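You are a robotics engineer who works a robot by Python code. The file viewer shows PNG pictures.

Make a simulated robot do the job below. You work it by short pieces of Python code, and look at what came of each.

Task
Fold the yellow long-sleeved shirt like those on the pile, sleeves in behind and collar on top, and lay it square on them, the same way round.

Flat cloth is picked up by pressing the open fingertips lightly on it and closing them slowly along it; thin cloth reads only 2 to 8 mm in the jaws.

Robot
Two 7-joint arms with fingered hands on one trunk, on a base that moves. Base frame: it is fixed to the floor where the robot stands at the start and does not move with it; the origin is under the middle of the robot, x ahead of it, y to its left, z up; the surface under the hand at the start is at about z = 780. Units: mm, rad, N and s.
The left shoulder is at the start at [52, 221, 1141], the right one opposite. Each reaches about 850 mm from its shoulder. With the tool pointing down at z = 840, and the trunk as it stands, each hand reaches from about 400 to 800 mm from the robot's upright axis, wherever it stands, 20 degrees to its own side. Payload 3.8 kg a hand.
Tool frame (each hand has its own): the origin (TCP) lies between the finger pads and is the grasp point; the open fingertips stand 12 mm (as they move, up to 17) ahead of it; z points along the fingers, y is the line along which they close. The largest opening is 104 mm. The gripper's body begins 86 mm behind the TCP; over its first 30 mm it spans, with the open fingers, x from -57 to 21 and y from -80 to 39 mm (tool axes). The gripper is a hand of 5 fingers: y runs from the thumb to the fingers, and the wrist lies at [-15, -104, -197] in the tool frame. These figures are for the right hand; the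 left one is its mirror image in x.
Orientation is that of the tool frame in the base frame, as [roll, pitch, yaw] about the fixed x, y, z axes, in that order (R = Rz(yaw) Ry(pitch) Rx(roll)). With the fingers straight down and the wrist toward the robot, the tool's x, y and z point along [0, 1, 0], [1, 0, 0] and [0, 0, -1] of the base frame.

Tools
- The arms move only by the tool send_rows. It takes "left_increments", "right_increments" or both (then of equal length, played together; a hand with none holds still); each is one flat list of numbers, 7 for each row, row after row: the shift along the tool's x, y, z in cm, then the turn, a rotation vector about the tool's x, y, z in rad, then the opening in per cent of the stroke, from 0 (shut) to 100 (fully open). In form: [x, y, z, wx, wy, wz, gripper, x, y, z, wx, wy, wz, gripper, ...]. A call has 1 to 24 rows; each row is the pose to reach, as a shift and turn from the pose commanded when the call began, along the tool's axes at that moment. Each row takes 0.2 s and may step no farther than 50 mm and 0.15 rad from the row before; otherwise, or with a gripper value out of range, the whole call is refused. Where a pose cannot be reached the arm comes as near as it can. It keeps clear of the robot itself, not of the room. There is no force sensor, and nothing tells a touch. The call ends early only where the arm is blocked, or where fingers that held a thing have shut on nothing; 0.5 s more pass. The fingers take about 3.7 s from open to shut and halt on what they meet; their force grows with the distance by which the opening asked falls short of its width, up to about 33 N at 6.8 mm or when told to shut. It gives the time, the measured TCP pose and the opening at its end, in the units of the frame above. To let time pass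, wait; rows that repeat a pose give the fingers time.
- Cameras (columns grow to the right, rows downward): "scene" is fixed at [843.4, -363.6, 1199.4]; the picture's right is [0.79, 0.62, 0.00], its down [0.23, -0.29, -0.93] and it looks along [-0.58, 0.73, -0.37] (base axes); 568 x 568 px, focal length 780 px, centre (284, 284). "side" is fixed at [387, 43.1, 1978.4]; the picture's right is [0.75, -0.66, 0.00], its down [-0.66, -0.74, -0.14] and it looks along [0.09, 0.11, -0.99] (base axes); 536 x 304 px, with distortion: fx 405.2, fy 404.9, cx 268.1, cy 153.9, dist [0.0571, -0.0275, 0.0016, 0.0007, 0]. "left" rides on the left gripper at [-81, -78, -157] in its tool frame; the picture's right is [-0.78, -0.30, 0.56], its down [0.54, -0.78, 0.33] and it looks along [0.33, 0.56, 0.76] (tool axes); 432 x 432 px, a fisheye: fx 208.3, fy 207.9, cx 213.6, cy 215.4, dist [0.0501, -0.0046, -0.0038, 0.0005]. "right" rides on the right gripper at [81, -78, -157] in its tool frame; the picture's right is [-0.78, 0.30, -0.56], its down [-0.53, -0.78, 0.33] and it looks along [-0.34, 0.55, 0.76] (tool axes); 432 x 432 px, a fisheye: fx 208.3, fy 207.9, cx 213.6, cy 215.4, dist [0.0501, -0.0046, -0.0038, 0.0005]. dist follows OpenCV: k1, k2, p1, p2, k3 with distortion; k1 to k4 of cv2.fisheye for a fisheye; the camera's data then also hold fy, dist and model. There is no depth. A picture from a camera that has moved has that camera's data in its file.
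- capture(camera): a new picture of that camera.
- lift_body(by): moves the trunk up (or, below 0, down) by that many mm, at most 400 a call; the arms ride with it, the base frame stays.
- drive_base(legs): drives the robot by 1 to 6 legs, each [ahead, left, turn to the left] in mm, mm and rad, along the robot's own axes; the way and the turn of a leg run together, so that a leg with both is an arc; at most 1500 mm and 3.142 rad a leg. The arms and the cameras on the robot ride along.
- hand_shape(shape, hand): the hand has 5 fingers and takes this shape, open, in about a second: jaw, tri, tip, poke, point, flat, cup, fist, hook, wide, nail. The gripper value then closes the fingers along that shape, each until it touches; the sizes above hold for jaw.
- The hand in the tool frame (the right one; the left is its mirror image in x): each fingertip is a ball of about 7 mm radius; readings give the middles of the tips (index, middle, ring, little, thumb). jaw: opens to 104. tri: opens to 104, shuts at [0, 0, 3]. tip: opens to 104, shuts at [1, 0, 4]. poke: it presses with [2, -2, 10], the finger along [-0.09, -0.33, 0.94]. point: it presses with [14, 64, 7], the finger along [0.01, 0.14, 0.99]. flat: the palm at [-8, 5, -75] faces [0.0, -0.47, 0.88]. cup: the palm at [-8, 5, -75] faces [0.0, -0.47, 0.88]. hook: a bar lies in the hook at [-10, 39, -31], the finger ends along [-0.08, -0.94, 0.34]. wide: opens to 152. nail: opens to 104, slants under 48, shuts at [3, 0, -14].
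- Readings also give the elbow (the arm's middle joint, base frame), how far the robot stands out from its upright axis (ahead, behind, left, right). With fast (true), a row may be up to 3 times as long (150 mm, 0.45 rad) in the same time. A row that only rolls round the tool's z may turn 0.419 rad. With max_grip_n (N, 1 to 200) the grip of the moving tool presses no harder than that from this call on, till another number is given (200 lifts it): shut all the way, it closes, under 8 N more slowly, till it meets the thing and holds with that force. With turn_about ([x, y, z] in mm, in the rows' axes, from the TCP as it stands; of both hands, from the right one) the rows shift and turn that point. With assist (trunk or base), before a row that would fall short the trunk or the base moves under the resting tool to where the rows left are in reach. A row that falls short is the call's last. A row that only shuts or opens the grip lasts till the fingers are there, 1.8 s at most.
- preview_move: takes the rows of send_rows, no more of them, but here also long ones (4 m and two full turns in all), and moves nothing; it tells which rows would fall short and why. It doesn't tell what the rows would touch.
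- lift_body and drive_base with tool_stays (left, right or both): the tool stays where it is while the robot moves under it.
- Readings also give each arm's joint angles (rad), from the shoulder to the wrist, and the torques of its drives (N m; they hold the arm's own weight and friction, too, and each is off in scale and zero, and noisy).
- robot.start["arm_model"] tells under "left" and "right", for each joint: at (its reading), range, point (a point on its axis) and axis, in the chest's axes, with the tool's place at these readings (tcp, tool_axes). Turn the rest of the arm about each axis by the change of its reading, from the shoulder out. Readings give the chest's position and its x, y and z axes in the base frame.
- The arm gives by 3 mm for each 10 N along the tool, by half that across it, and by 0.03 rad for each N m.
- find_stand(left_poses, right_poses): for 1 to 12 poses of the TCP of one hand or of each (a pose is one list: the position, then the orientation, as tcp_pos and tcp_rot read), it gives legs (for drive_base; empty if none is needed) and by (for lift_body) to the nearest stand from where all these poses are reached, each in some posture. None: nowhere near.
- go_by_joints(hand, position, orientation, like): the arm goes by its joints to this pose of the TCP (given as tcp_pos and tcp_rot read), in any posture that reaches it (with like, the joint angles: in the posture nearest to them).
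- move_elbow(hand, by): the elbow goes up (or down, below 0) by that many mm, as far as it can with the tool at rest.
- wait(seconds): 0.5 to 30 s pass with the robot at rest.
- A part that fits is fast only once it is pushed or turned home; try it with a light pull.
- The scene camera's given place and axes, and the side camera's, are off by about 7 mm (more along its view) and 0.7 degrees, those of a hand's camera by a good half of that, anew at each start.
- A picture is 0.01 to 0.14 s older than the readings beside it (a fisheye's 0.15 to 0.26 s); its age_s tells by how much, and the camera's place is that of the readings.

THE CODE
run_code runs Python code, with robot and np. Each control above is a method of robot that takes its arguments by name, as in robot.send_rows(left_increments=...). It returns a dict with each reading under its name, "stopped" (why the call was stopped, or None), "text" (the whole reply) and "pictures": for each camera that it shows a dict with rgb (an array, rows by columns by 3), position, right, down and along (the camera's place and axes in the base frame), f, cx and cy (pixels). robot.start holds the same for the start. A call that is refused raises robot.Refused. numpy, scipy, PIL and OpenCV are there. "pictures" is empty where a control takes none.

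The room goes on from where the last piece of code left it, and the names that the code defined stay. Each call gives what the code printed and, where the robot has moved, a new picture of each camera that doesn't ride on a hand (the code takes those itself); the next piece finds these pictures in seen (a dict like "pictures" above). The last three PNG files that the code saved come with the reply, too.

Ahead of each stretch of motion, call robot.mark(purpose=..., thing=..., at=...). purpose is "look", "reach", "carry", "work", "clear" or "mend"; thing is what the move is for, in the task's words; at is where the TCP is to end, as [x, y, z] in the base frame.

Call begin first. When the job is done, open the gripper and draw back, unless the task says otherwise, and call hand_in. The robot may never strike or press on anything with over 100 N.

Request:
begin()

```text
The code runs in /workdir/runs/start0.
clock: 0.0
left_tcp_pos: [490.2, 322.4, 992.0]
left_tcp_rot: [-3.136, -0.004, 1.569]
left_width: 103.6
left_shape: jaw
left_fingertips: [[-6.7, 57.6, 2.7], [10.8, 58.6, 3.7], [28.5, 59.9, 0.8], [42.7, 56.6, -19.0], [0.4, -58.8, 2.1]]
left_joint angles: [0.578, 0.716, 0.079, 2.117, 0.742, -1.822, 0.3]
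left_joint torques: [12.19, 6.72, 4.77, 4.34, -0.25, 0.6, 0.06]
left_elbow: [170.0, 413.8, 954.1]
right_tcp_pos: [545.1, -41.7, 1069.1]
right_tcp_rot: [3.136, -0.005, 1.569]
right_width: 103.6
right_shape: jaw
right_fingertips: [[6.2, 57.6, 3.4], [-10.6, 58.8, 4.0], [-28.8, 58.5, 0.1], [-42.9, 56.4, -18.6], [0.5, -59.5, 1.6]]
right_joint angles: [1.642, 0.49, -1.122, 1.773, -2.18, 1.728, -2.051]
right_joint torques: [13.56, -0.44, 7.9, 1.3, -0.49, -0.2, 0.01]
right_elbow: [322.9, -335.2, 1133.0]
trunk travel left (down, up): [-219.0, 237.0]
robot x, y, heading: [-4.6, -3.7, 0.0]
stands out: [620.0, 320.0, 490.0, 410.0]
chest position: [13.1, 0.0, 1146.1]
chest axes: [[0.989, 0.0, -0.148], [0.0, 1.0, -0.0001], [0.148, 0.0001, 0.989]]
at 0 s; pictures: scene, side
```

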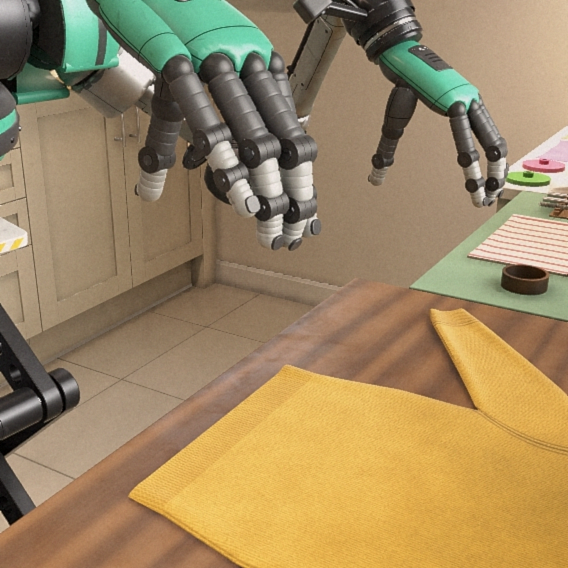

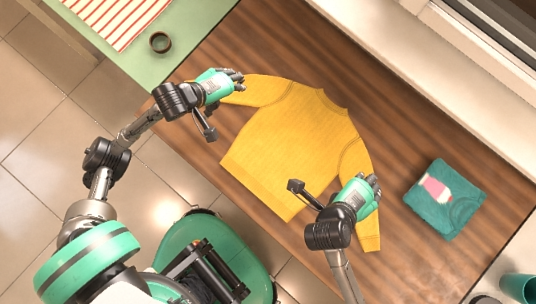

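```python
from PIL import Image
import cv2, json
print(robot.start.keys())
for k,v in robot.start['pictures'].items():
    print(k,{a:b for a,b in v.items() if a!='rgb'})
P={}
for c in ['scene','side','left','right']:
    r=robot.capture(camera=c)
    P[c]=r['pictures'][c]
    print(c,{a:b for a,b in P[c].items() if a!='rgb'})
def save(rgb,name,s=2,box=None):
    im=Image.fromarray(np.asarray(rgb).astype(np.uint8))
    if box: im=im.crop(box)
    im.resize((int(im.width*s),int(im.height*s)),Image.LANCZOS).save(name)
save(P['side']['rgb'],'side.png',3)
save(P['left']['rgb'],'left.png',2)
save(P['right']['rgb'],'right.png',2)
print(robot.start['arm_model'])
```

```text
dict_keys(['stopped', 'text', 'clock', 'left_tcp_pos', 'left_tcp_rot', 'left_width', 'left_shape', 'left_fingertips', 'left_joint angles', 'left_joint torques', 'left_elbow', 'right_tcp_pos', 'right_tcp_rot', 'right_width', 'right_shape', 'right_fingertips', 'right_joint angles', 'right_joint torques', 'right_elbow', 'trunk travel left (down, up)', 'robot x, y, heading', 'stands out', 'chest position', 'chest axes', 'pictures', 'arm_model'])
scene {'position': array([ 843.4, -363.6, 1199.4]), 'right': array([0.7852, 0.6193, 0.    ]), 'down': array([ 0.2296, -0.291 , -0.9288]), 'along': array([-0.5752,  0.7292, -0.3707]), 'f': 780.3, 'cx': 284.0, 'cy': 284.0, 'age_s': 0.083}
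right {'position': array([ 467.2,   38.6, 1226.7]), 'right': array([ 0.2912, -0.78  ,  0.5539]), 'down': array([-0.7765, -0.5309, -0.3393]), 'along': array([ 0.5587, -0.3313, -0.7603]), 'f': 208.3, 'cx': 213.6, 'cy': 215.4, 'fy': 207.9, 'dist': array([ 0.0501, -0.0046, -0.0038,  0.0005]), 'model': 'fisheye', 'age_s': 0.221}
left {'position': array([ 414.3,  240.1, 1149.4]), 'right': array([-0.3003, -0.7726, -0.5594]), 'down': array([-0.7773,  0.5382, -0.3259]), 'along': array([ 0.5528,  0.3369, -0.7622]), 'f': 208.3, 'cx': 213.6, 'cy': 215.4, 'fy': 207.9, 'dist': array([ 0.0501, -0.0046, -0.0038,  0.0005]), 'model': 'fisheye', 'age_s': 0.229}
side {'position': array([ 387. ,   43.1, 1978.4]), 'right': array([ 0.7484, -0.6633,  0.    ]), 'down': array([-0.6566, -0.7408, -0.1417]), 'along': array([ 0.094 ,  0.106 , -0.9899]), 'f': 405.2, 'cx': 268.1, 'cy': 153.9, 'fy': 404.9, 'dist': array([ 0.0571, -0.0275,  0.0016,  0.0007,  0.    ]), 'model': 'radial', 'age_s': 0.094}
scene {'position': array([ 843.4, -363.6, 1199.4]), 'right': array([0.7852, 0.6193, 0.    ]), 'down': array([ 0.2296, -0.291 , -0.9288]), 'along': array([-0.5752,  0.7292, -0.3707]), 'f': 780.3, 'cx': 284.0, 'cy': 284.0, 'age_s': 0.083}
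side {'position': array([ 387. ,   43.1, 1978.4]), 'right': array([ 0.7484, -0.6633,  0.    ]), 'down': array([-0.6566, -0.7408, -0.1417]), 'along': array([ 0.094 ,  0.106 , -0.9899]), 'f': 405.2, 'cx': 268.1, 'cy': 153.9, 'fy': 404.9, 'dist': array([ 0.0571, -0.0275,  0.0016,  0.0007,  0.    ]), 'model': 'radial', 'age_s': 0.094}
left {'position': array([ 414.3,  240.1, 1149.4]), 'right': array([-0.3003, -0.7726, -0.5594]), 'down': array([-0.7773,  0.5382, -0.3259]), 'along': array([ 0.5528,  0.3369, -0.7622]), 'f': 208.3, 'cx': 213.6, 'cy': 215.4, 'fy': 207.9, 'dist': array([ 0.0501, -0.0046, -0.0038,  0.0005]), 'model': 'fisheye', 'age_s': 0.229}
right {'position': array([ 467.2,   38.6, 1226.7]), 'right': array([ 0.2912, -0.78  ,  0.5539]), 'down': array([-0.7765, -0.5309, -0.3393]), 'along': array([ 0.5587, -0.3313, -0.7603]), 'f': 208.3, 'cx': 213.6, 'cy': 215.4, 'fy': 207.9, 'dist': array([ 0.0501, -0.0046, -0.0038,  0.0005]), 'model': 'fisheye', 'age_s': 0.221}
{'left': {'at': [0.5784, 0.71576, 0.07819, 2.11674, 0.74211, -1.82195, 0.30002], 'range': [[-1.15192, 2.96706], [-0.40143, 2.56563], [-2.56563, 2.56563], [0.03491, 2.51327], [-2.86234, 2.86234], [-2.00713, 2.00713], [-3.00197, 3.00197]], 'point': [[39.7, 152.0, 0.2], [39.7, 221.0, 0.2], [75.8, 278.5, -55.1], [184.0, 414.4, -166.8], [256.7, 401.4, -86.6], [362.7, 336.7, 98.7], [401.7, 336.8, 59.9]], 'axis': [[0.0, -1.0, -0.0001], [0.8372, 0.0, 0.5469], [-0.4127, -0.6563, 0.6316], [0.4232, -0.7522, -0.5051], [-0.4751, 0.2904, -0.8306], [-0.2095, -0.9542, -0.2137], [-0.7097, -0.002, 0.7045]], 'slides': [False, False, False, False, False, False, False], 'tcp': [494.2, 322.2, -81.7], 'tool_axes': [[0.0014, 1.0, 0.0041], [0.9897, -0.0019, 0.1428], [0.1428, 0.0039, -0.9897]]}, 'right': {'at': [1.6427, 0.49044, -1.1226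, 1.77395, -2.18009, 1.72875, -2.05041], 'range': [[-1.15192, 2.96706], [-0.40143, 2.56563], [-2.56563, 2.56563], [0.03491, 2.51327], [-2.86234, 2.86234], [-2.00713, 2.00713], [-3.00197, 3.00197]], 'point': [[39.7, -152.2, 0.2], [39.7, -221.2, 0.2], [116.7, -262.4, 5.8], [308.2, -335.2, 32.5], [357.7, -252.4, 83.3], [403.8, -57.6, 181.5], [443.2, -57.4, 143.2]], 'axis': [[0.0, -1.0, -0.0001], [0.0721, 0.0001, -0.9974], [0.8798, -0.471, 0.0636], [-0.2685, -0.3823, 0.8842], [0.2066, 0.8737, 0.4405], [-0.6179, 0.4655, -0.6336], [0.7167, 0.0021, -0.6974]], 'slides': [False, False, False, False, False, False, False], 'tcp': [537.1, -41.9, 2.6], 'tool_axes': [[0.0018, 1.0, 0.0049], [0.9883, -0.0025, 0.1527], [0.1527, 0.0045, -0.9883]]}}
at 0 s; pictures: side.png, left.png, right.png
```

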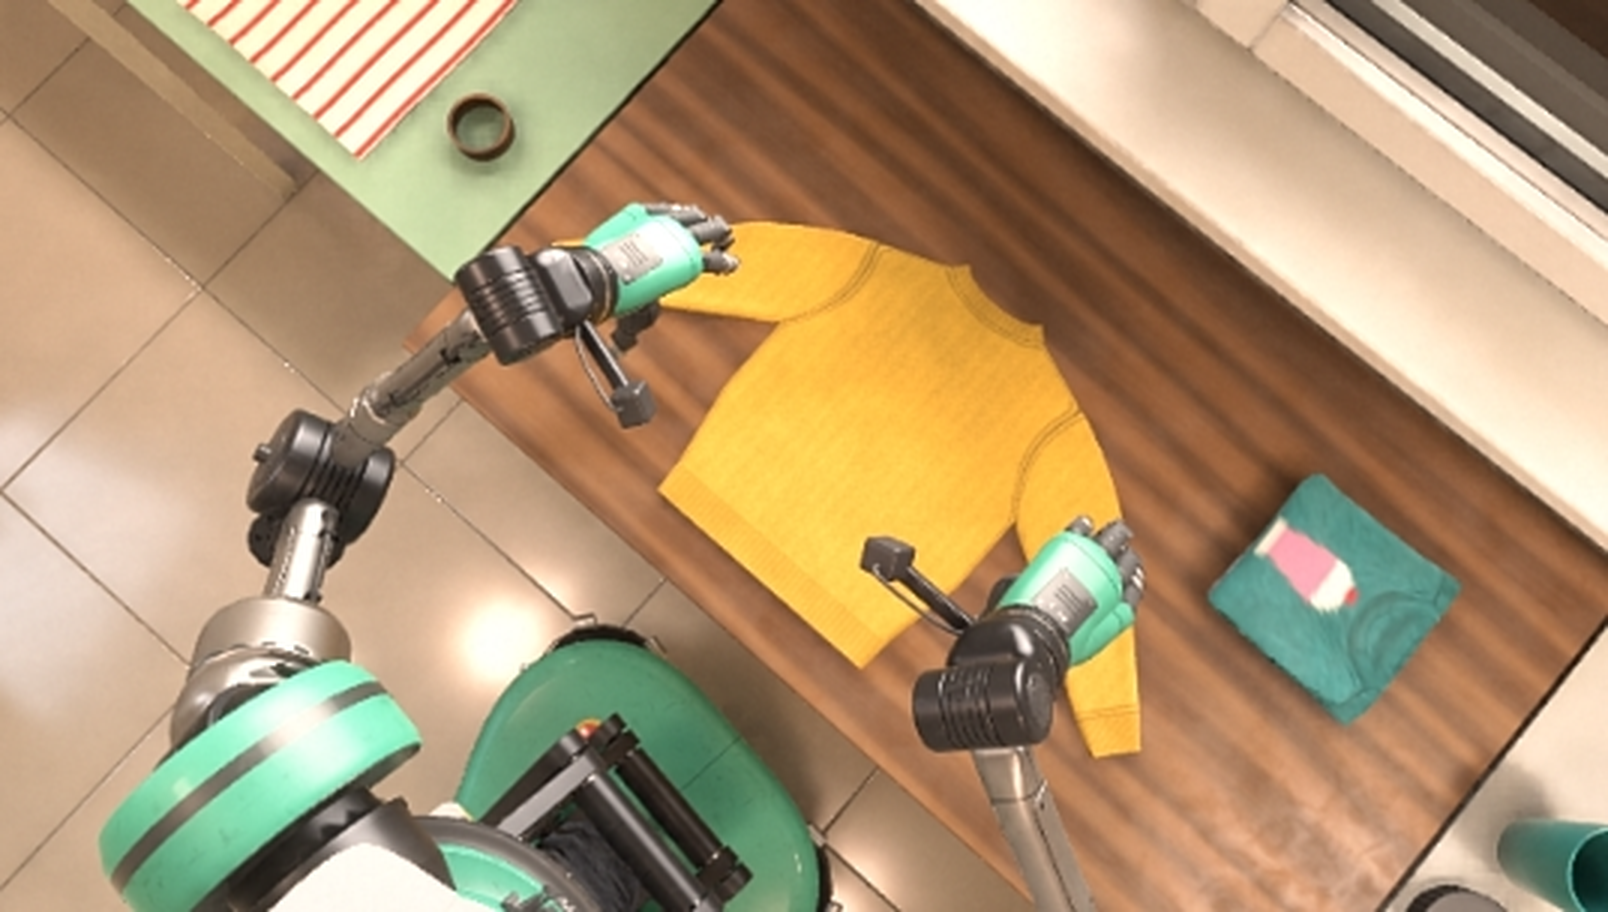

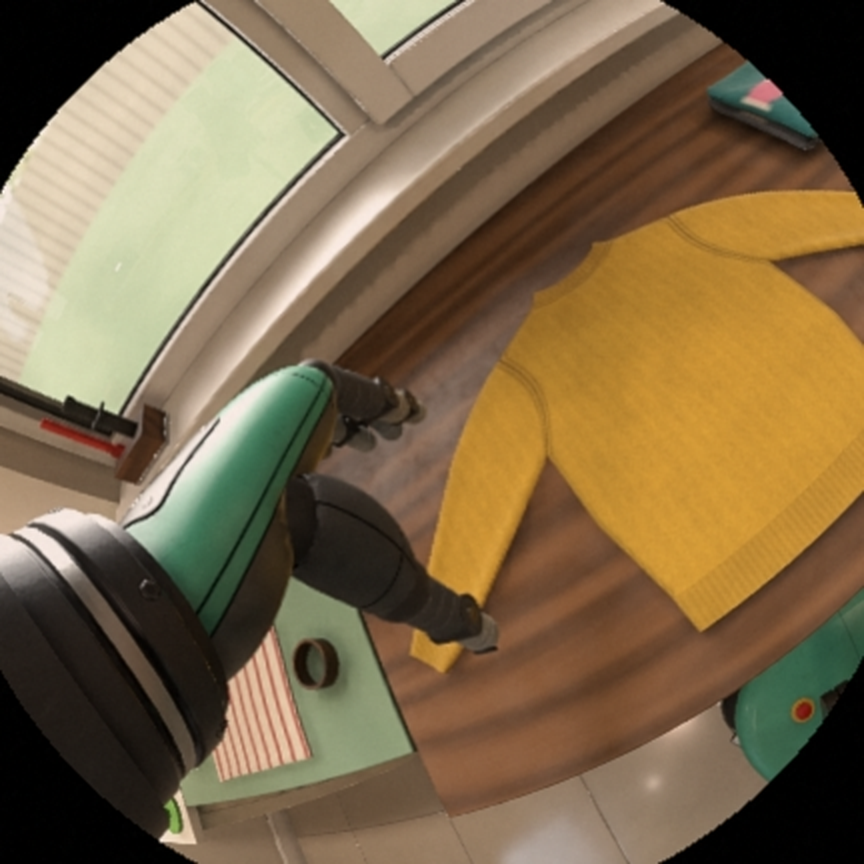

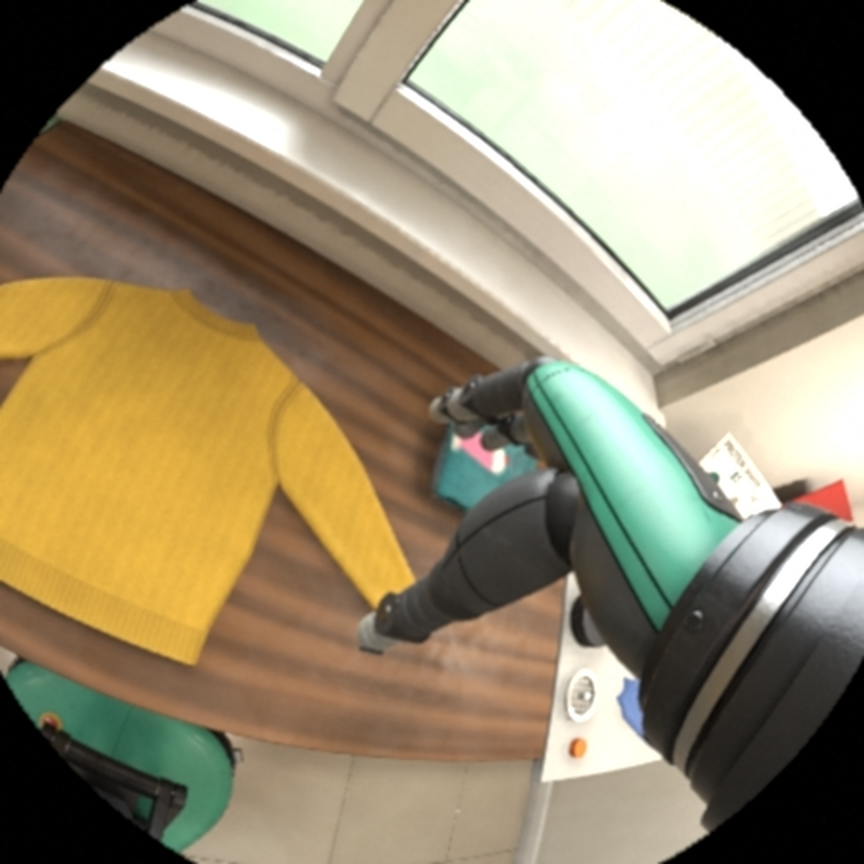

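```python
from scipy.spatial.transform import Rotation as Rot
def proj(cam,X):
    X=np.asarray(X,float); d=X-cam['position']
    x=d@cam['right']; y=d@cam['down']; z=d@cam['along']
    fx=cam['f']; fy=cam.get('fy',fx); m=cam.get('model')
    if m=='fisheye':
        r=np.hypot(x,y); th=np.arctan2(r,z); k=cam['dist']
        td=th*(1+k[0]*th**2+k[1]*th**4+k[2]*th**6+k[3]*th**8)
        s=td/np.maximum(r,1e-9); u=x*s; v=y*s
        bad=th>1.25
    else:
        u=x/z; v=y/z; bad=z<=0
        if m=='radial':
            k1,k2,p1,p2,k3=cam['dist']; r2=u*u+v*v
            bad=bad|(r2>0.9)
            g=1+k1*r2+k2*r2**2+k3*r2**3
            u,v=u*g+2*p1*u*v+p2*(r2+2*u*u), v*g+p1*(r2+2*v*v)+2*p2*u*v
    U=np.where(bad,-1e4,fx*u+cam['cx']); V=np.where(bad,-1e4,fy*v+cam['cy'])
    return np.stack([U,V],-1)
def ray(cam,u,v):
    fx=cam['f']; fy=cam.get('fy',fx); m=cam.get('model')
    K=np.array([[fx,0,cam['cx']],[0,fy,cam['cy']],[0,0,1.]])
    p=np.array([[[u,v]]],float)
    if m=='fisheye':
        a=(u-cam['cx'])/fx; b=(v-cam['cy'])/fy; td=np.hypot(a,b); th=td; k=cam['dist']
        for i in range(30): th=td/(1+k[0]*th**2+k[1]*th**4+k[2]*th**6+k[3]*th**8)
        l=np.array([a/td*np.sin(th),b/td*np.sin(th),np.cos(th)])
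    elif m=='radial':
        q=cv2.undistortPoints(p,K,np.array(cam['dist']))[0,0]; l=np.array([q[0],q[1],1])
    else: l=np.array([(u-cam['cx'])/fx,(v-cam['cy'])/fy,1])
    d=l[0]*cam['right']+l[1]*cam['down']+l[2]*cam['along']
    return d/np.linalg.norm(d)
def hit(cam,u,v,z=780):
    d=ray(cam,u,v); return cam['position']+d*(z-cam['position'][2])/d[2]
def tri(obs):
    A=np.zeros((3,3)); b=np.zeros(3)
    for cam,u,v in obs:
        d=ray(cam,u,v); M=np.eye(3)-np.outer(d,d); A+=M; b+=M@cam['position']
    X=np.linalg.solve(A,b)
    return X,[np.round(np.linalg.norm(np.cross(X-c['position'],ray(c,u,v))),1) for c,u,v in obs]
def ortho(cam,name=None,z=782,xr=(250,1000),yr=(-700,650),s=1.0,grid=50,marks=None):
    xs=np.arange(xr[1],xr[0],-1/s); ys=np.arange(yr[1],yr[0],-1/s)
    Y,X=np.meshgrid(ys,xs)
    uv=proj(cam,np.stack([X,Y,np.full_like(X,z)],-1)).astype(np.float32)
    im=cv2.remap(np.ascontiguousarray(cam['rgb']).astype(np.uint8),uv[...,0],uv[...,1],cv2.INTER_CUBIC)
    raw=im.copy()
    if grid:
        ov=im.copy()
        for x in range(int(np.ceil(xr[0]/grid)*grid),xr[1]+1,grid):
            r=int(round((xr[1]-x)*s)); cv2.line(ov,(0,r),(im.shape[1],r),(255,255,255),1)
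        for y in range(int(np.ceil(yr[0]/grid)*grid),yr[1]+1,grid):
            c=int(round((yr[1]-y)*s)); cv2.line(ov,(c,0),(c,im.shape[0]),(255,255,255),1)
        im=cv2.addWeighted(ov,0.3,im,0.7,0)
        st=grid*(2 if grid*s<70 else 1)
        for x in range(int(np.ceil(xr[0]/st)*st),xr[1]+1,st):
            cv2.putText(im,str(x),(2,int((xr[1]-x)*s)-2),0,0.45,(0,255,255),1,cv2.LINE_AA)
        for y in range(int(np.ceil(yr[0]/st)*st),yr[1]+1,st):
            cv2.putText(im,str(y),(int((yr[1]-y)*s)+2,14),0,0.45,(0,255,255),1,cv2.LINE_AA)
    if marks is not None:
        for m in marks: cv2.circle(im,(int(round((yr[1]-m[1])*s)),int(round((xr[1]-m[0])*s))),3,(255,0,0),-1)
    if name: Image.fromarray(im).save(name)
    return raw
P0=dict(P)
ortho(P['side'],'o_side.png'); ortho(P['left'],'o_left.png'); ortho(P['right'],'o_right.png')
```

```text
at 0 s; pictures: o_side.png, o_left.png, o_right.png
```

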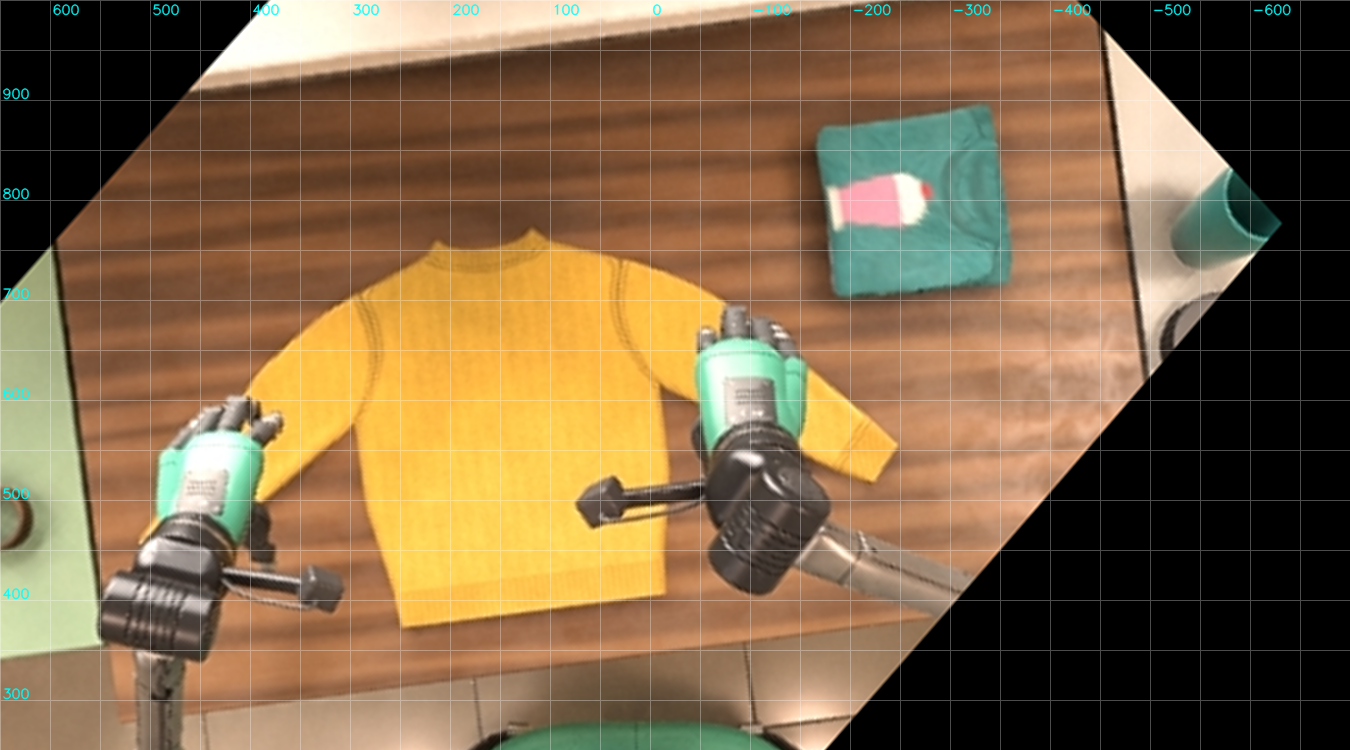

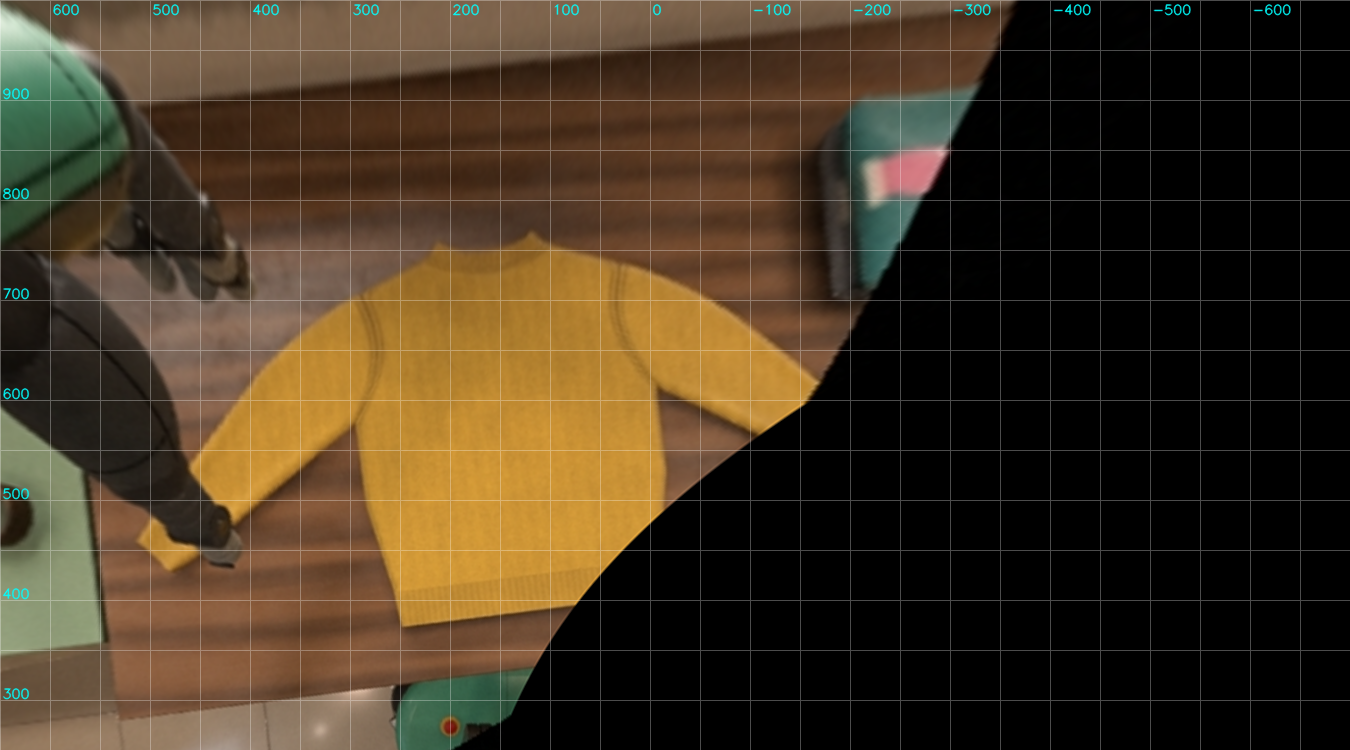

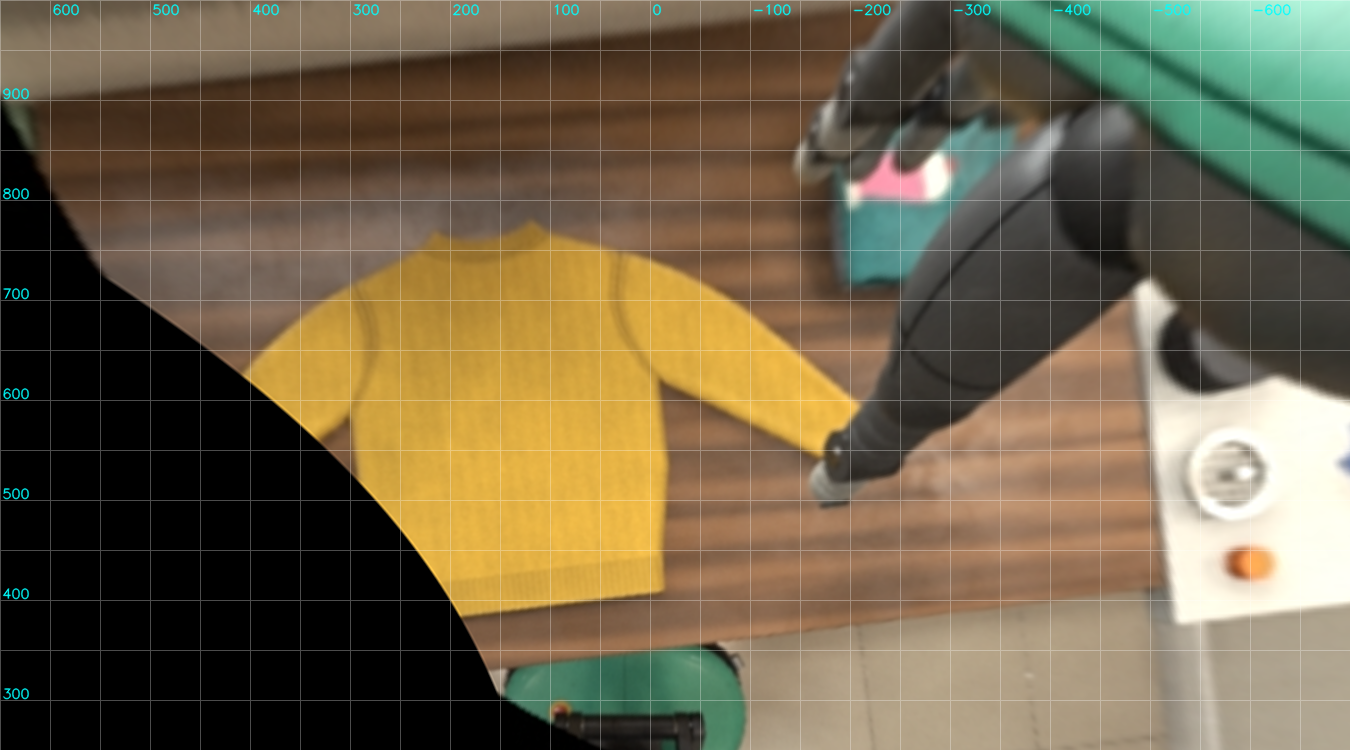

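```python
save(P['side']['rgb'],'a.png',9,(390,145,500,255))
save(P['left']['rgb'],'b.png',9,(335,15,432,100))
save(P['scene']['rgb'],'c.png',2.5,(100,260,568,568))
```

```text
at 0 s; pictures: a.png, b.png, c.png
```

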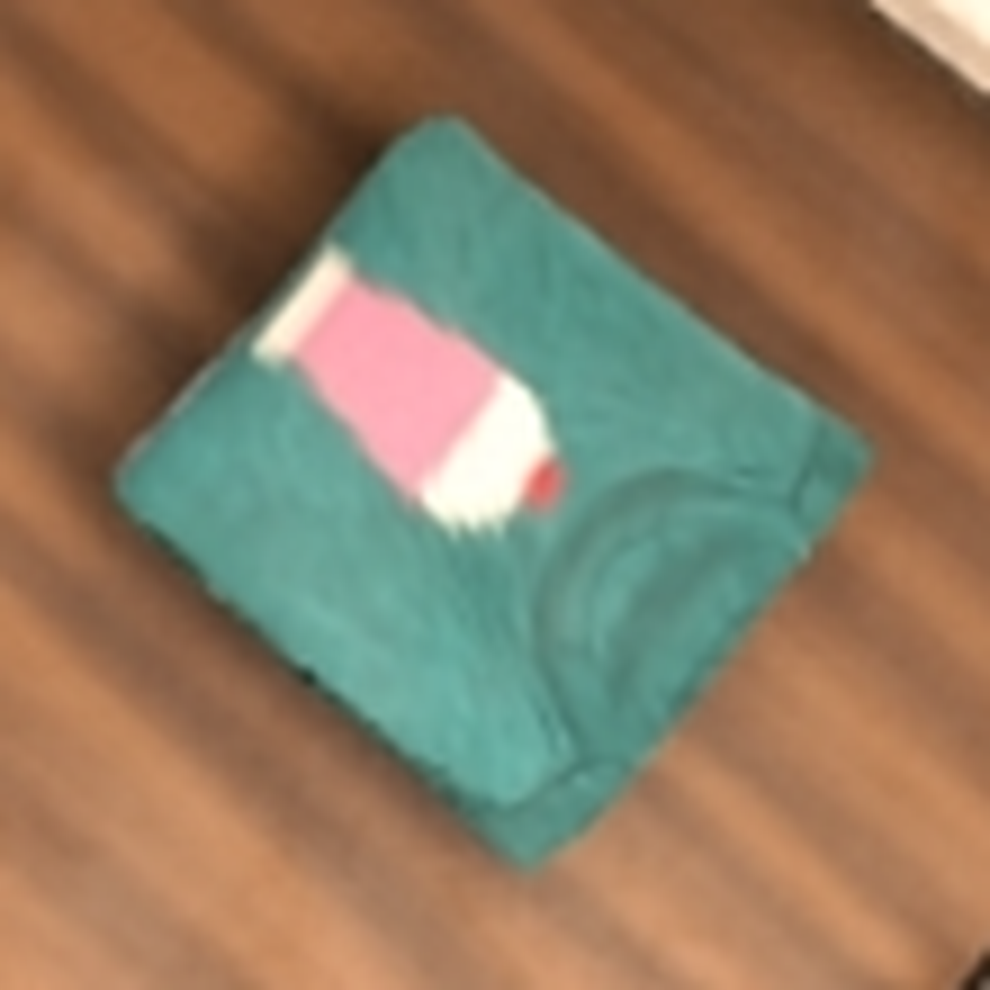

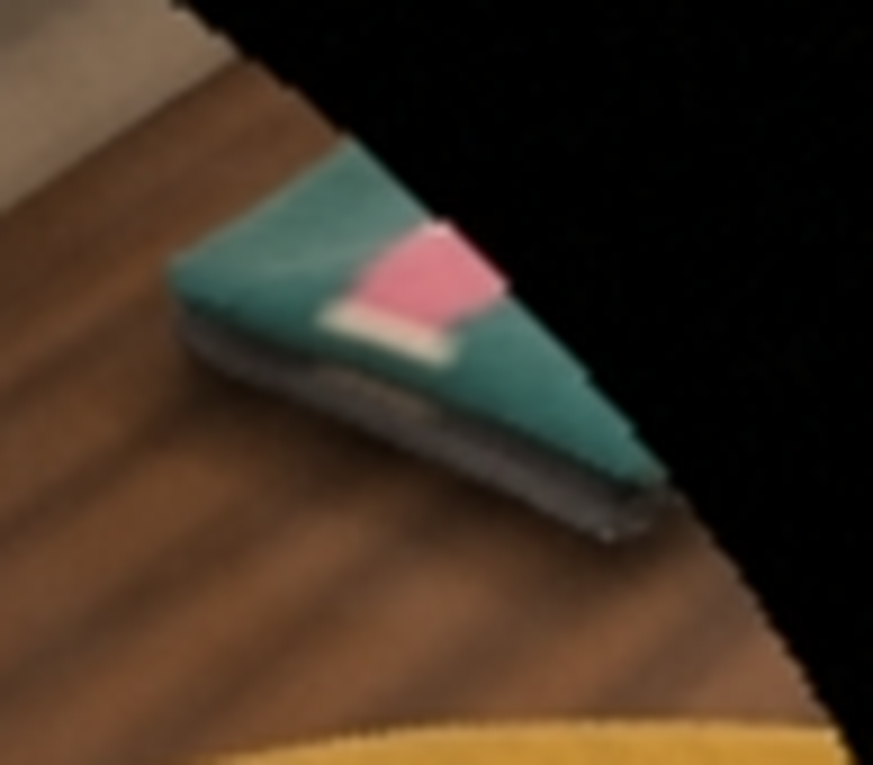

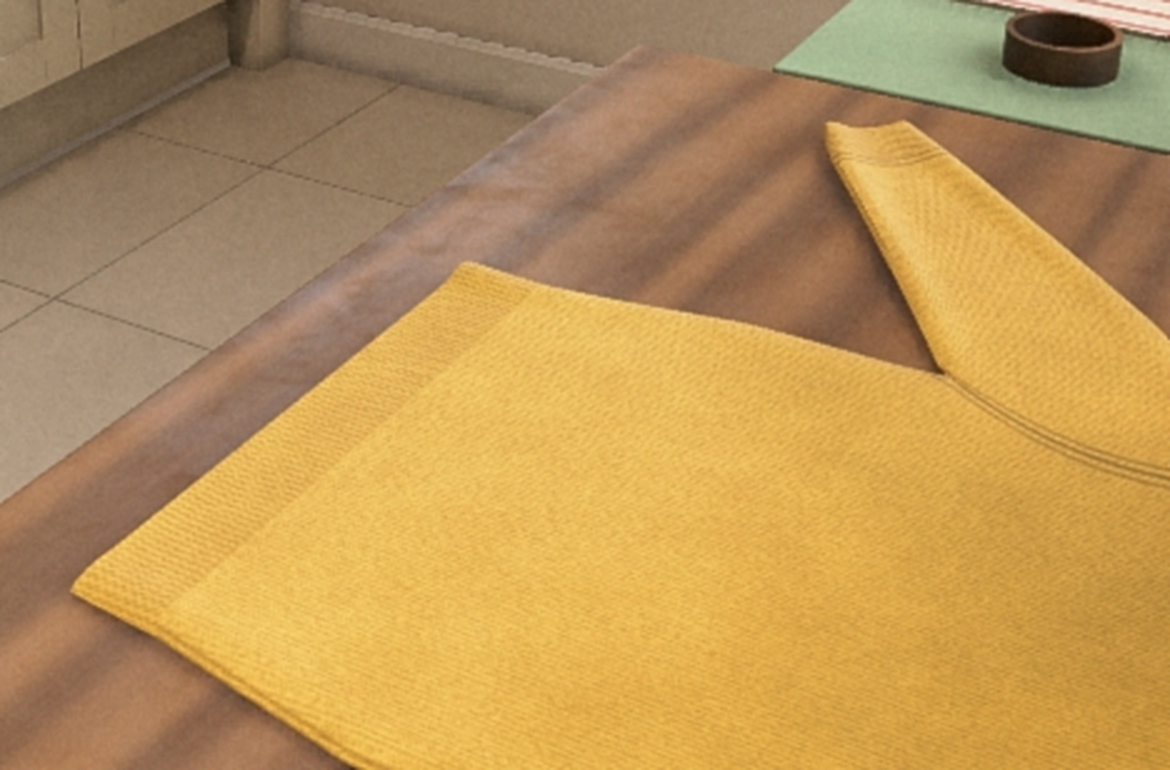

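```python
def px(box,s,u,v): return (box[0]+u/s-0.5, box[1]+v/s-0.5)
S=lambda u,v:(P['side'],)+px((390,145),9,u,v)
L=lambda u,v:(P['left'],)+px((335,15),9,u,v)
print('print base far',tri([S(333,247),L(320,318)]))
print('print base near',tri([S(255,350),L(447,362)]))
print('corner far',tri([S(435,118),L(170,270)]))
print('corner near',tri([S(115,480),L(662,482)]))
for z in (805,815):
    print(z,[np.round(hit(*S(u,v),z=z)[:2]) for u,v in [(440,108),(108,483),(528,875),(880,455)]])
# shirt corners
S3=lambda u,v:(P['side'],)+px((0,0),3,u,v)
L2=lambda u,v:(P['left'],)+px((0,0),2,u,v)
R2=lambda u,v:(P['right'],)+px((0,0),2,u,v)
C=lambda u,v:(P['scene'],)+px((100,260),2.5,u,v)
print('hemL',tri([S3(659,491),L2(702,630),C(466,262)]))
print('hemR',tri([S3(862,668),R2(196,663),C(72,591)]))
print('pitL',tri([S3(778,322),L2(548,457),C(944,374),R2(32,356)]))
print('pitR',tri([S3(1014,523),L2(772,262),R2(279,486)]))
print('colL',tri([S3(969,265),L2(534,293),R2(189,289)]))
print('colR',tri([S3(1042,326),L2(594,242),R2(254,324)]))
print('cuffL',tri([L2(444,673),C(828,123)]),tri([L2(411,655),C(905,122)]))
ortho(P['side'],'a.png',z=782,xr=(330,830),yr=(-300,560),s=1.7)
ortho(P['scene'],'b.png',z=782,xr=(250,830),yr=(-100,600),s=1.7)
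ortho(P['side'],'c.png',z=810,xr=(650,950),yr=(-420,-100),s=3)
```

```text
print base far (array([ 799.99162547, -171.57923166,  816.97429495]), [np.float64(1.2), np.float64(1.2)])
print base near (array([ 758.78470178, -178.69110506,  816.67852021]), [np.float64(1.2), np.float64(1.2)])
corner far (array([ 852.73345556, -163.49418899,  817.55593556]), [np.float64(1.4), np.float64(1.4)])
corner near (array([ 693.9794395 , -182.25096215,  810.79095231]), [np.float64(6.4), np.float64(6.4)])
805 [array([ 862., -164.]), array([ 699., -180.]), array([ 711., -351.]), array([ 886., -332.])]
815 [array([ 858., -162.]), array([ 696., -178.]), array([ 708., -348.]), array([ 882., -329.])]
hemL (array([372.97089378, 243.90521777, 796.81872422]), [np.float64(0.7), np.float64(4.1), np.float64(4.8)])
hemR (array([409.0431133 , -15.39034837, 790.85480611]), [np.float64(1.2), np.float64(5.4), np.float64(5.3)])
pitL (array([574.87786847, 294.80128957, 791.76605485]), [np.float64(1.5), np.float64(3.3), np.float64(2.5), np.float64(6.5)])
pitR (array([616.1388612 , -10.38292388, 778.58217465]), [np.float64(1.2), np.float64(2.3), np.float64(3.2)])
colL (array([761.14030465, 213.11047438, 783.88100168]), [np.float64(2.0), np.float64(3.6), np.float64(5.4)])
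colR (array([772.00263467, 118.06589919, 784.82286519]), [np.float64(1.3), np.float64(4.0), np.float64(5.3)])
cuffL (array([427.70109261, 465.47367439, 803.4130905 ]), [np.float64(0.9), np.float64(0.9)]) (array([455.16223434, 497.18121245, 800.73424042]), [np.float64(1.2), np.float64(1.2)])
at 0 s; pictures: a.png, b.png, c.png
```

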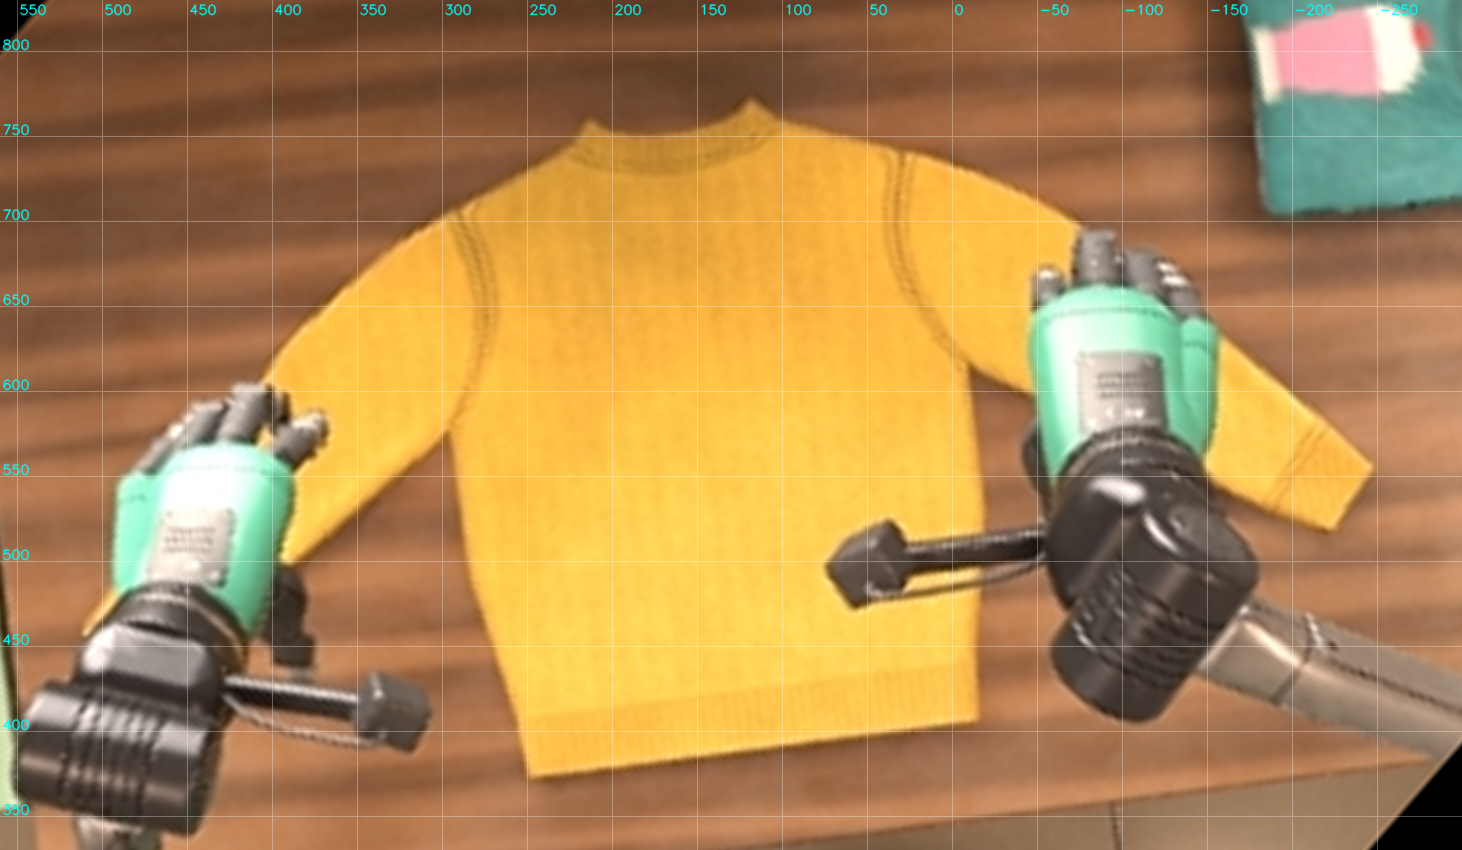

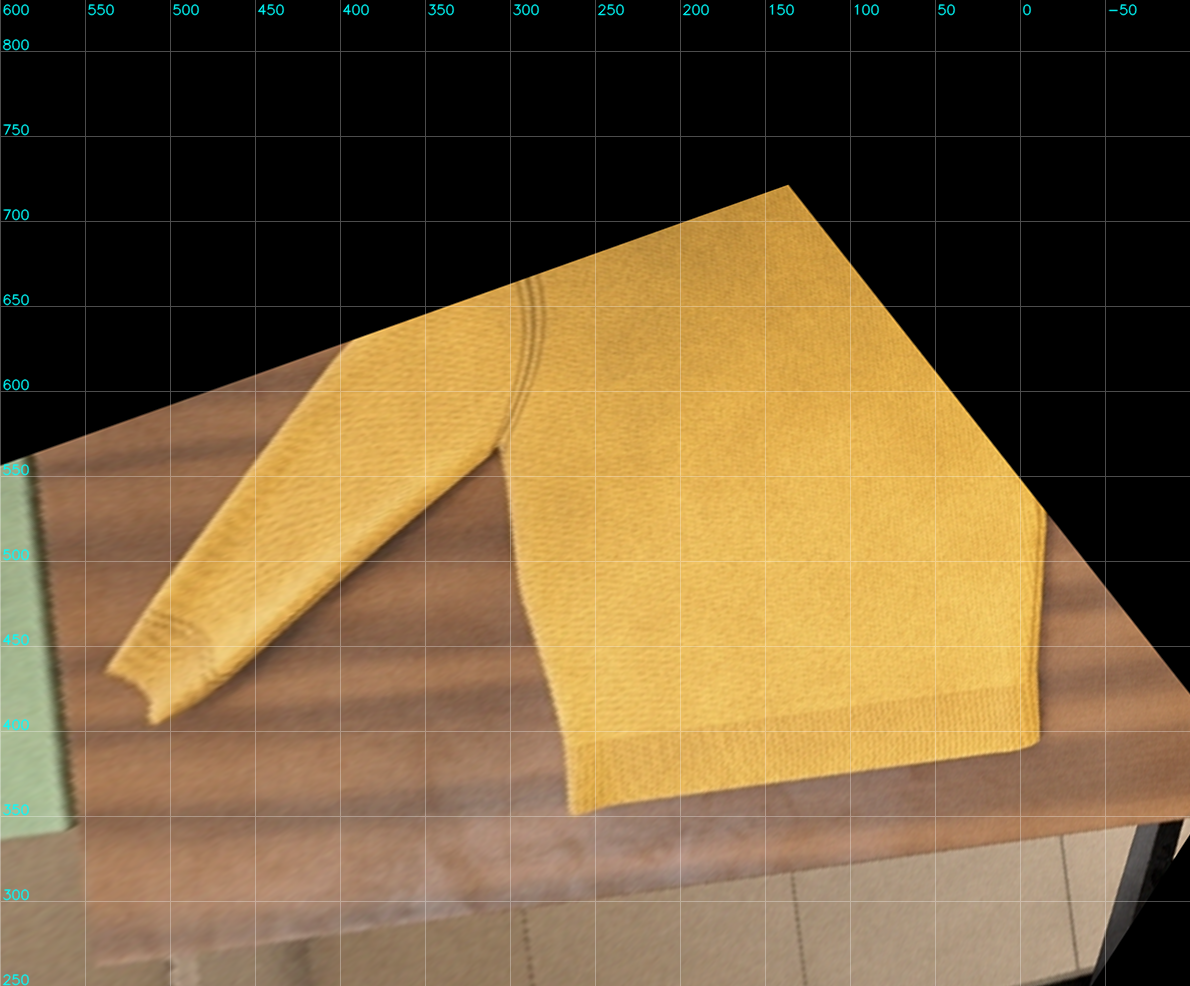

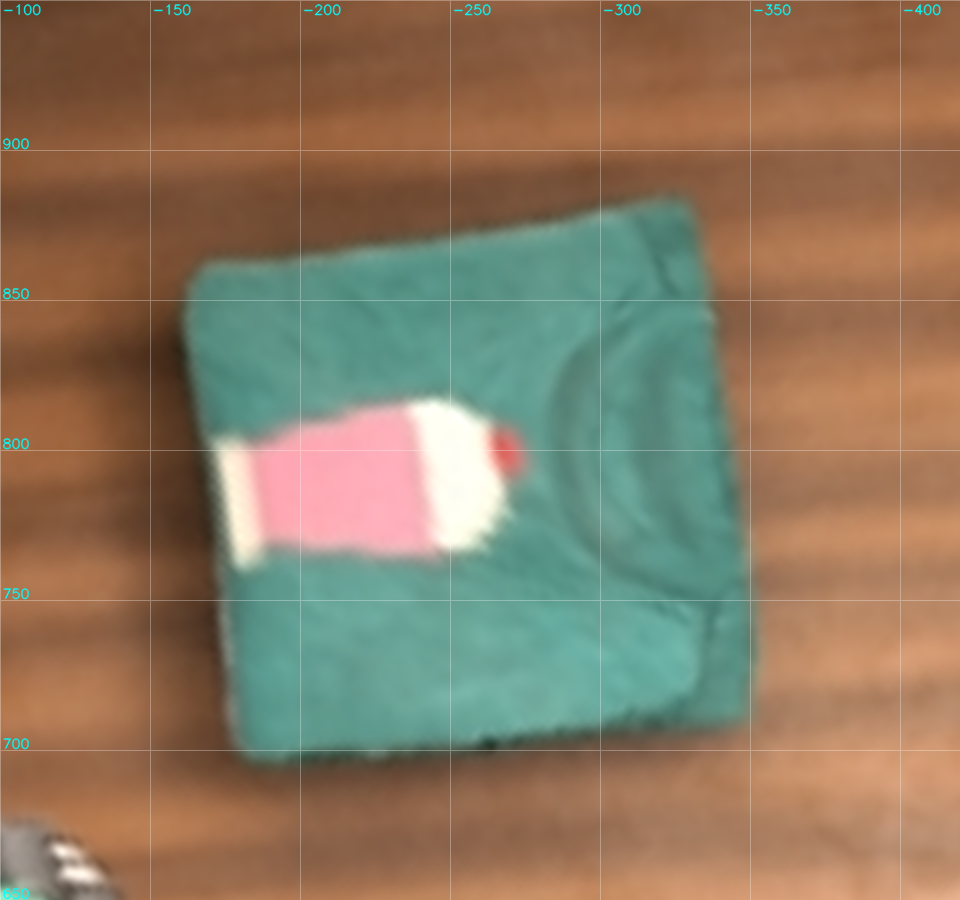

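```python
from scipy.spatial.transform import Slerp
from scipy.interpolate import PchipInterpolator
D=np.radians
TH=D(7.2); U=np.array([np.cos(TH),np.sin(TH),0]); V=np.array([-np.sin(TH),np.cos(TH),0]); Z=np.array([0,0,1.])
O=np.array([391.,117.,0])
def W(a,b,z): return O+a*U+b*V+z*Z
def AB(p): d=np.array([p[0],p[1],0])-O; return np.round([d@U,d@V],1)
def ori(yaw,tilt=0,roll=0):
    """tool y heads to yaw (deg, base); tilt>0: tool z leans toward tool y; roll about tool y"""
    y=np.array([np.cos(D(yaw)),np.sin(D(yaw)),0]); z=-Z; x=np.cross(y,z)
    return Rot.from_matrix(np.stack([x,y,z],1))*Rot.from_rotvec([-D(tilt),0,0])*Rot.from_rotvec([0,D(roll),0])
last=robot.start
CMD={}
def sync(r,h):
    CMD[h]=[np.array(r[h+'_tcp_pos'],float),Rot.from_euler('xyz',r[h+'_tcp_rot']),CMD.get(h,[0,0,100.])[2]]
for h in ('left','right'): sync(last,h)
def torows(h,poses):
    p0,R0,_=CMD[h]; out=[]
    for p,R,g in poses:
        out+=list(R0.inv().apply(np.asarray(p)-p0)/10)+list((R0.inv()*R).as_rotvec())+[float(np.clip(g,0,100))]
    return [float(x) for x in out]
def path(h,wps,n=None,step=38,rstep=0.12,start=None,ease=True):
    """smooth path through waypoints (p,R,g)"""
    w=[start or CMD[h]]+list(wps)
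    ps=np.array([x[0] for x in w],float); Rs=Rot.concatenate([x[1] for x in w]); gs=np.array([x[2] for x in w],float)
    c=[max(np.linalg.norm(ps[i+1]-ps[i])/step,(Rs[i].inv()*Rs[i+1]).magnitude()/rstep,1e-3) for i in range(len(w)-1)]
    t=np.r_[0,np.cumsum(c)]
    N=n or max(1,int(np.ceil(t[-1]*(1.2 if ease else 1))))
    s=np.arange(1,N+1)/N
    if ease and N>3:
        v=np.ones(N); v[0]=0.5; v[-1]=0.35; v[-2]=0.7; s=np.cumsum(v)/v.sum()
    tt=np.clip(s*t[-1],0,t[-1])
    pp=PchipInterpolator(t,ps)(tt) if len(w)>2 else ps[0]+np.outer(s,ps[1]-ps[0])
    RR=Slerp(t,Rs)(tt); gg=np.interp(tt,t,gs)
    return [(pp[i],RR[i],gg[i]) for i in range(N)]
def show(r,hs=('left','right')):
    print('t',r['clock'],'stopped',r['stopped'])
    for h in hs:
        p=np.array(r[h+'_tcp_pos']); R=Rot.from_euler('xyz',r[h+'_tcp_rot'])
        print(h,'pos',p,'ab',AB(p),'err',np.round(p-CMD[h][0],1),'rerr',np.round((CMD[h][1].inv()*R).as_rotvec(),3),'w',r[h+'_width'])
        print('   tips',np.asarray(r[h+'_fingertips']).tolist(),'tipz',np.round((p+R.apply(np.array(r[h+'_fingertips'])))[:,2],1))
        print('   q',r[h+'_joint angles'],'tau',r[h+'_joint torques'],'elbow',r[h+'_elbow'])
def go(left=None,right=None,quiet=False,**kw):
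    global last
    seq={k:list(v) for k,v in (('left',left),('right',right)) if v}
    n=max(len(v) for v in seq.values())
    for v in seq.values(): v+= [v[-1]]*(n-len(v))
    k=int(np.ceil(n/24)); m=int(np.ceil(n/k))
    for i in range(0,n,m):
        last=robot.send_rows(**{h+'_increments':torows(h,v[i:i+m]) for h,v in seq.items()},**kw)
        for h,v in seq.items(): CMD[h]=list(v[min(i+m,n)-1])
        if last['stopped']:
            print('STOPPED',last['text']); break
    if not quiet: show(last,tuple(seq))
    return last
def prev(left=None,right=None):
    seq={k:list(v) for k,v in (('left',left),('right',right)) if v}
    n=max(len(v) for v in seq.values())
    for v in seq.values(): v+= [v[-1]]*(n-len(v))
    r=robot.preview_move(**{h+'_increments':torows(h,v) for h,v in seq.items()})
    print(r['text']); return r
def cap(*cs):
    for c in cs: P[c]=robot.capture(camera=c)['pictures'][c]
print(ori(0).as_matrix().round(2), ori(0,20).as_matrix().round(2))
gR=W(116,-348,792)
prev(right=[(gR+[0,0,60],ori(78),45),(gR,ori(78),45),(W(90,-170,940),ori(106,-10),0),(W(61,3,805),ori(134,-22),0)])
gL=W(116,349,792)
prev(left=[(gL+[0,0,60],ori(-64),45),(gL,ori(-64),45),(W(90,170,940),ori(-92,-10),0),(W(61,-3,805),ori(-120,-22),0)])
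print(gR,gL)
```

```text
[[ 0.  1.  0.]
 [ 1.  0.  0.]
 [ 0.  0. -1.]] [[ 0.    0.94  0.34]
 [ 1.    0.    0.  ]
 [ 0.    0.34 -0.94]]
right hand would fall short: row 1, 2, 3, 4 (row 1: joint 7 at its end (1 is at the shoulder); short by 127.0 mm and 0.628 rad; another posture of the arm reaches the last pose; with assist the robot looks for a place from which the rows are in reach)
right fingertips at the last pose, as now bent (base frame): [[410.0, 161.0, 781.0], [422.0, 173.0, 780.0], [433.0, 186.0, 783.0], [440.0, 200.0, 802.0], [489.0, 87.0, 826.0]]
every row is in reach
left fingertips at the last pose, as now bent (base frame): [[420.0, 79.0, 781.0], [434.0, 70.0, 780.0], [448.0, 59.0, 783.0], [459.0, 48.0, 802.0], [479.0, 170.0, 826.0]]
[ 549.70127063 -213.71726096  792.        ] [462.34400684 477.78668585 792.        ]
at 0 s; pictures: scene, side
```

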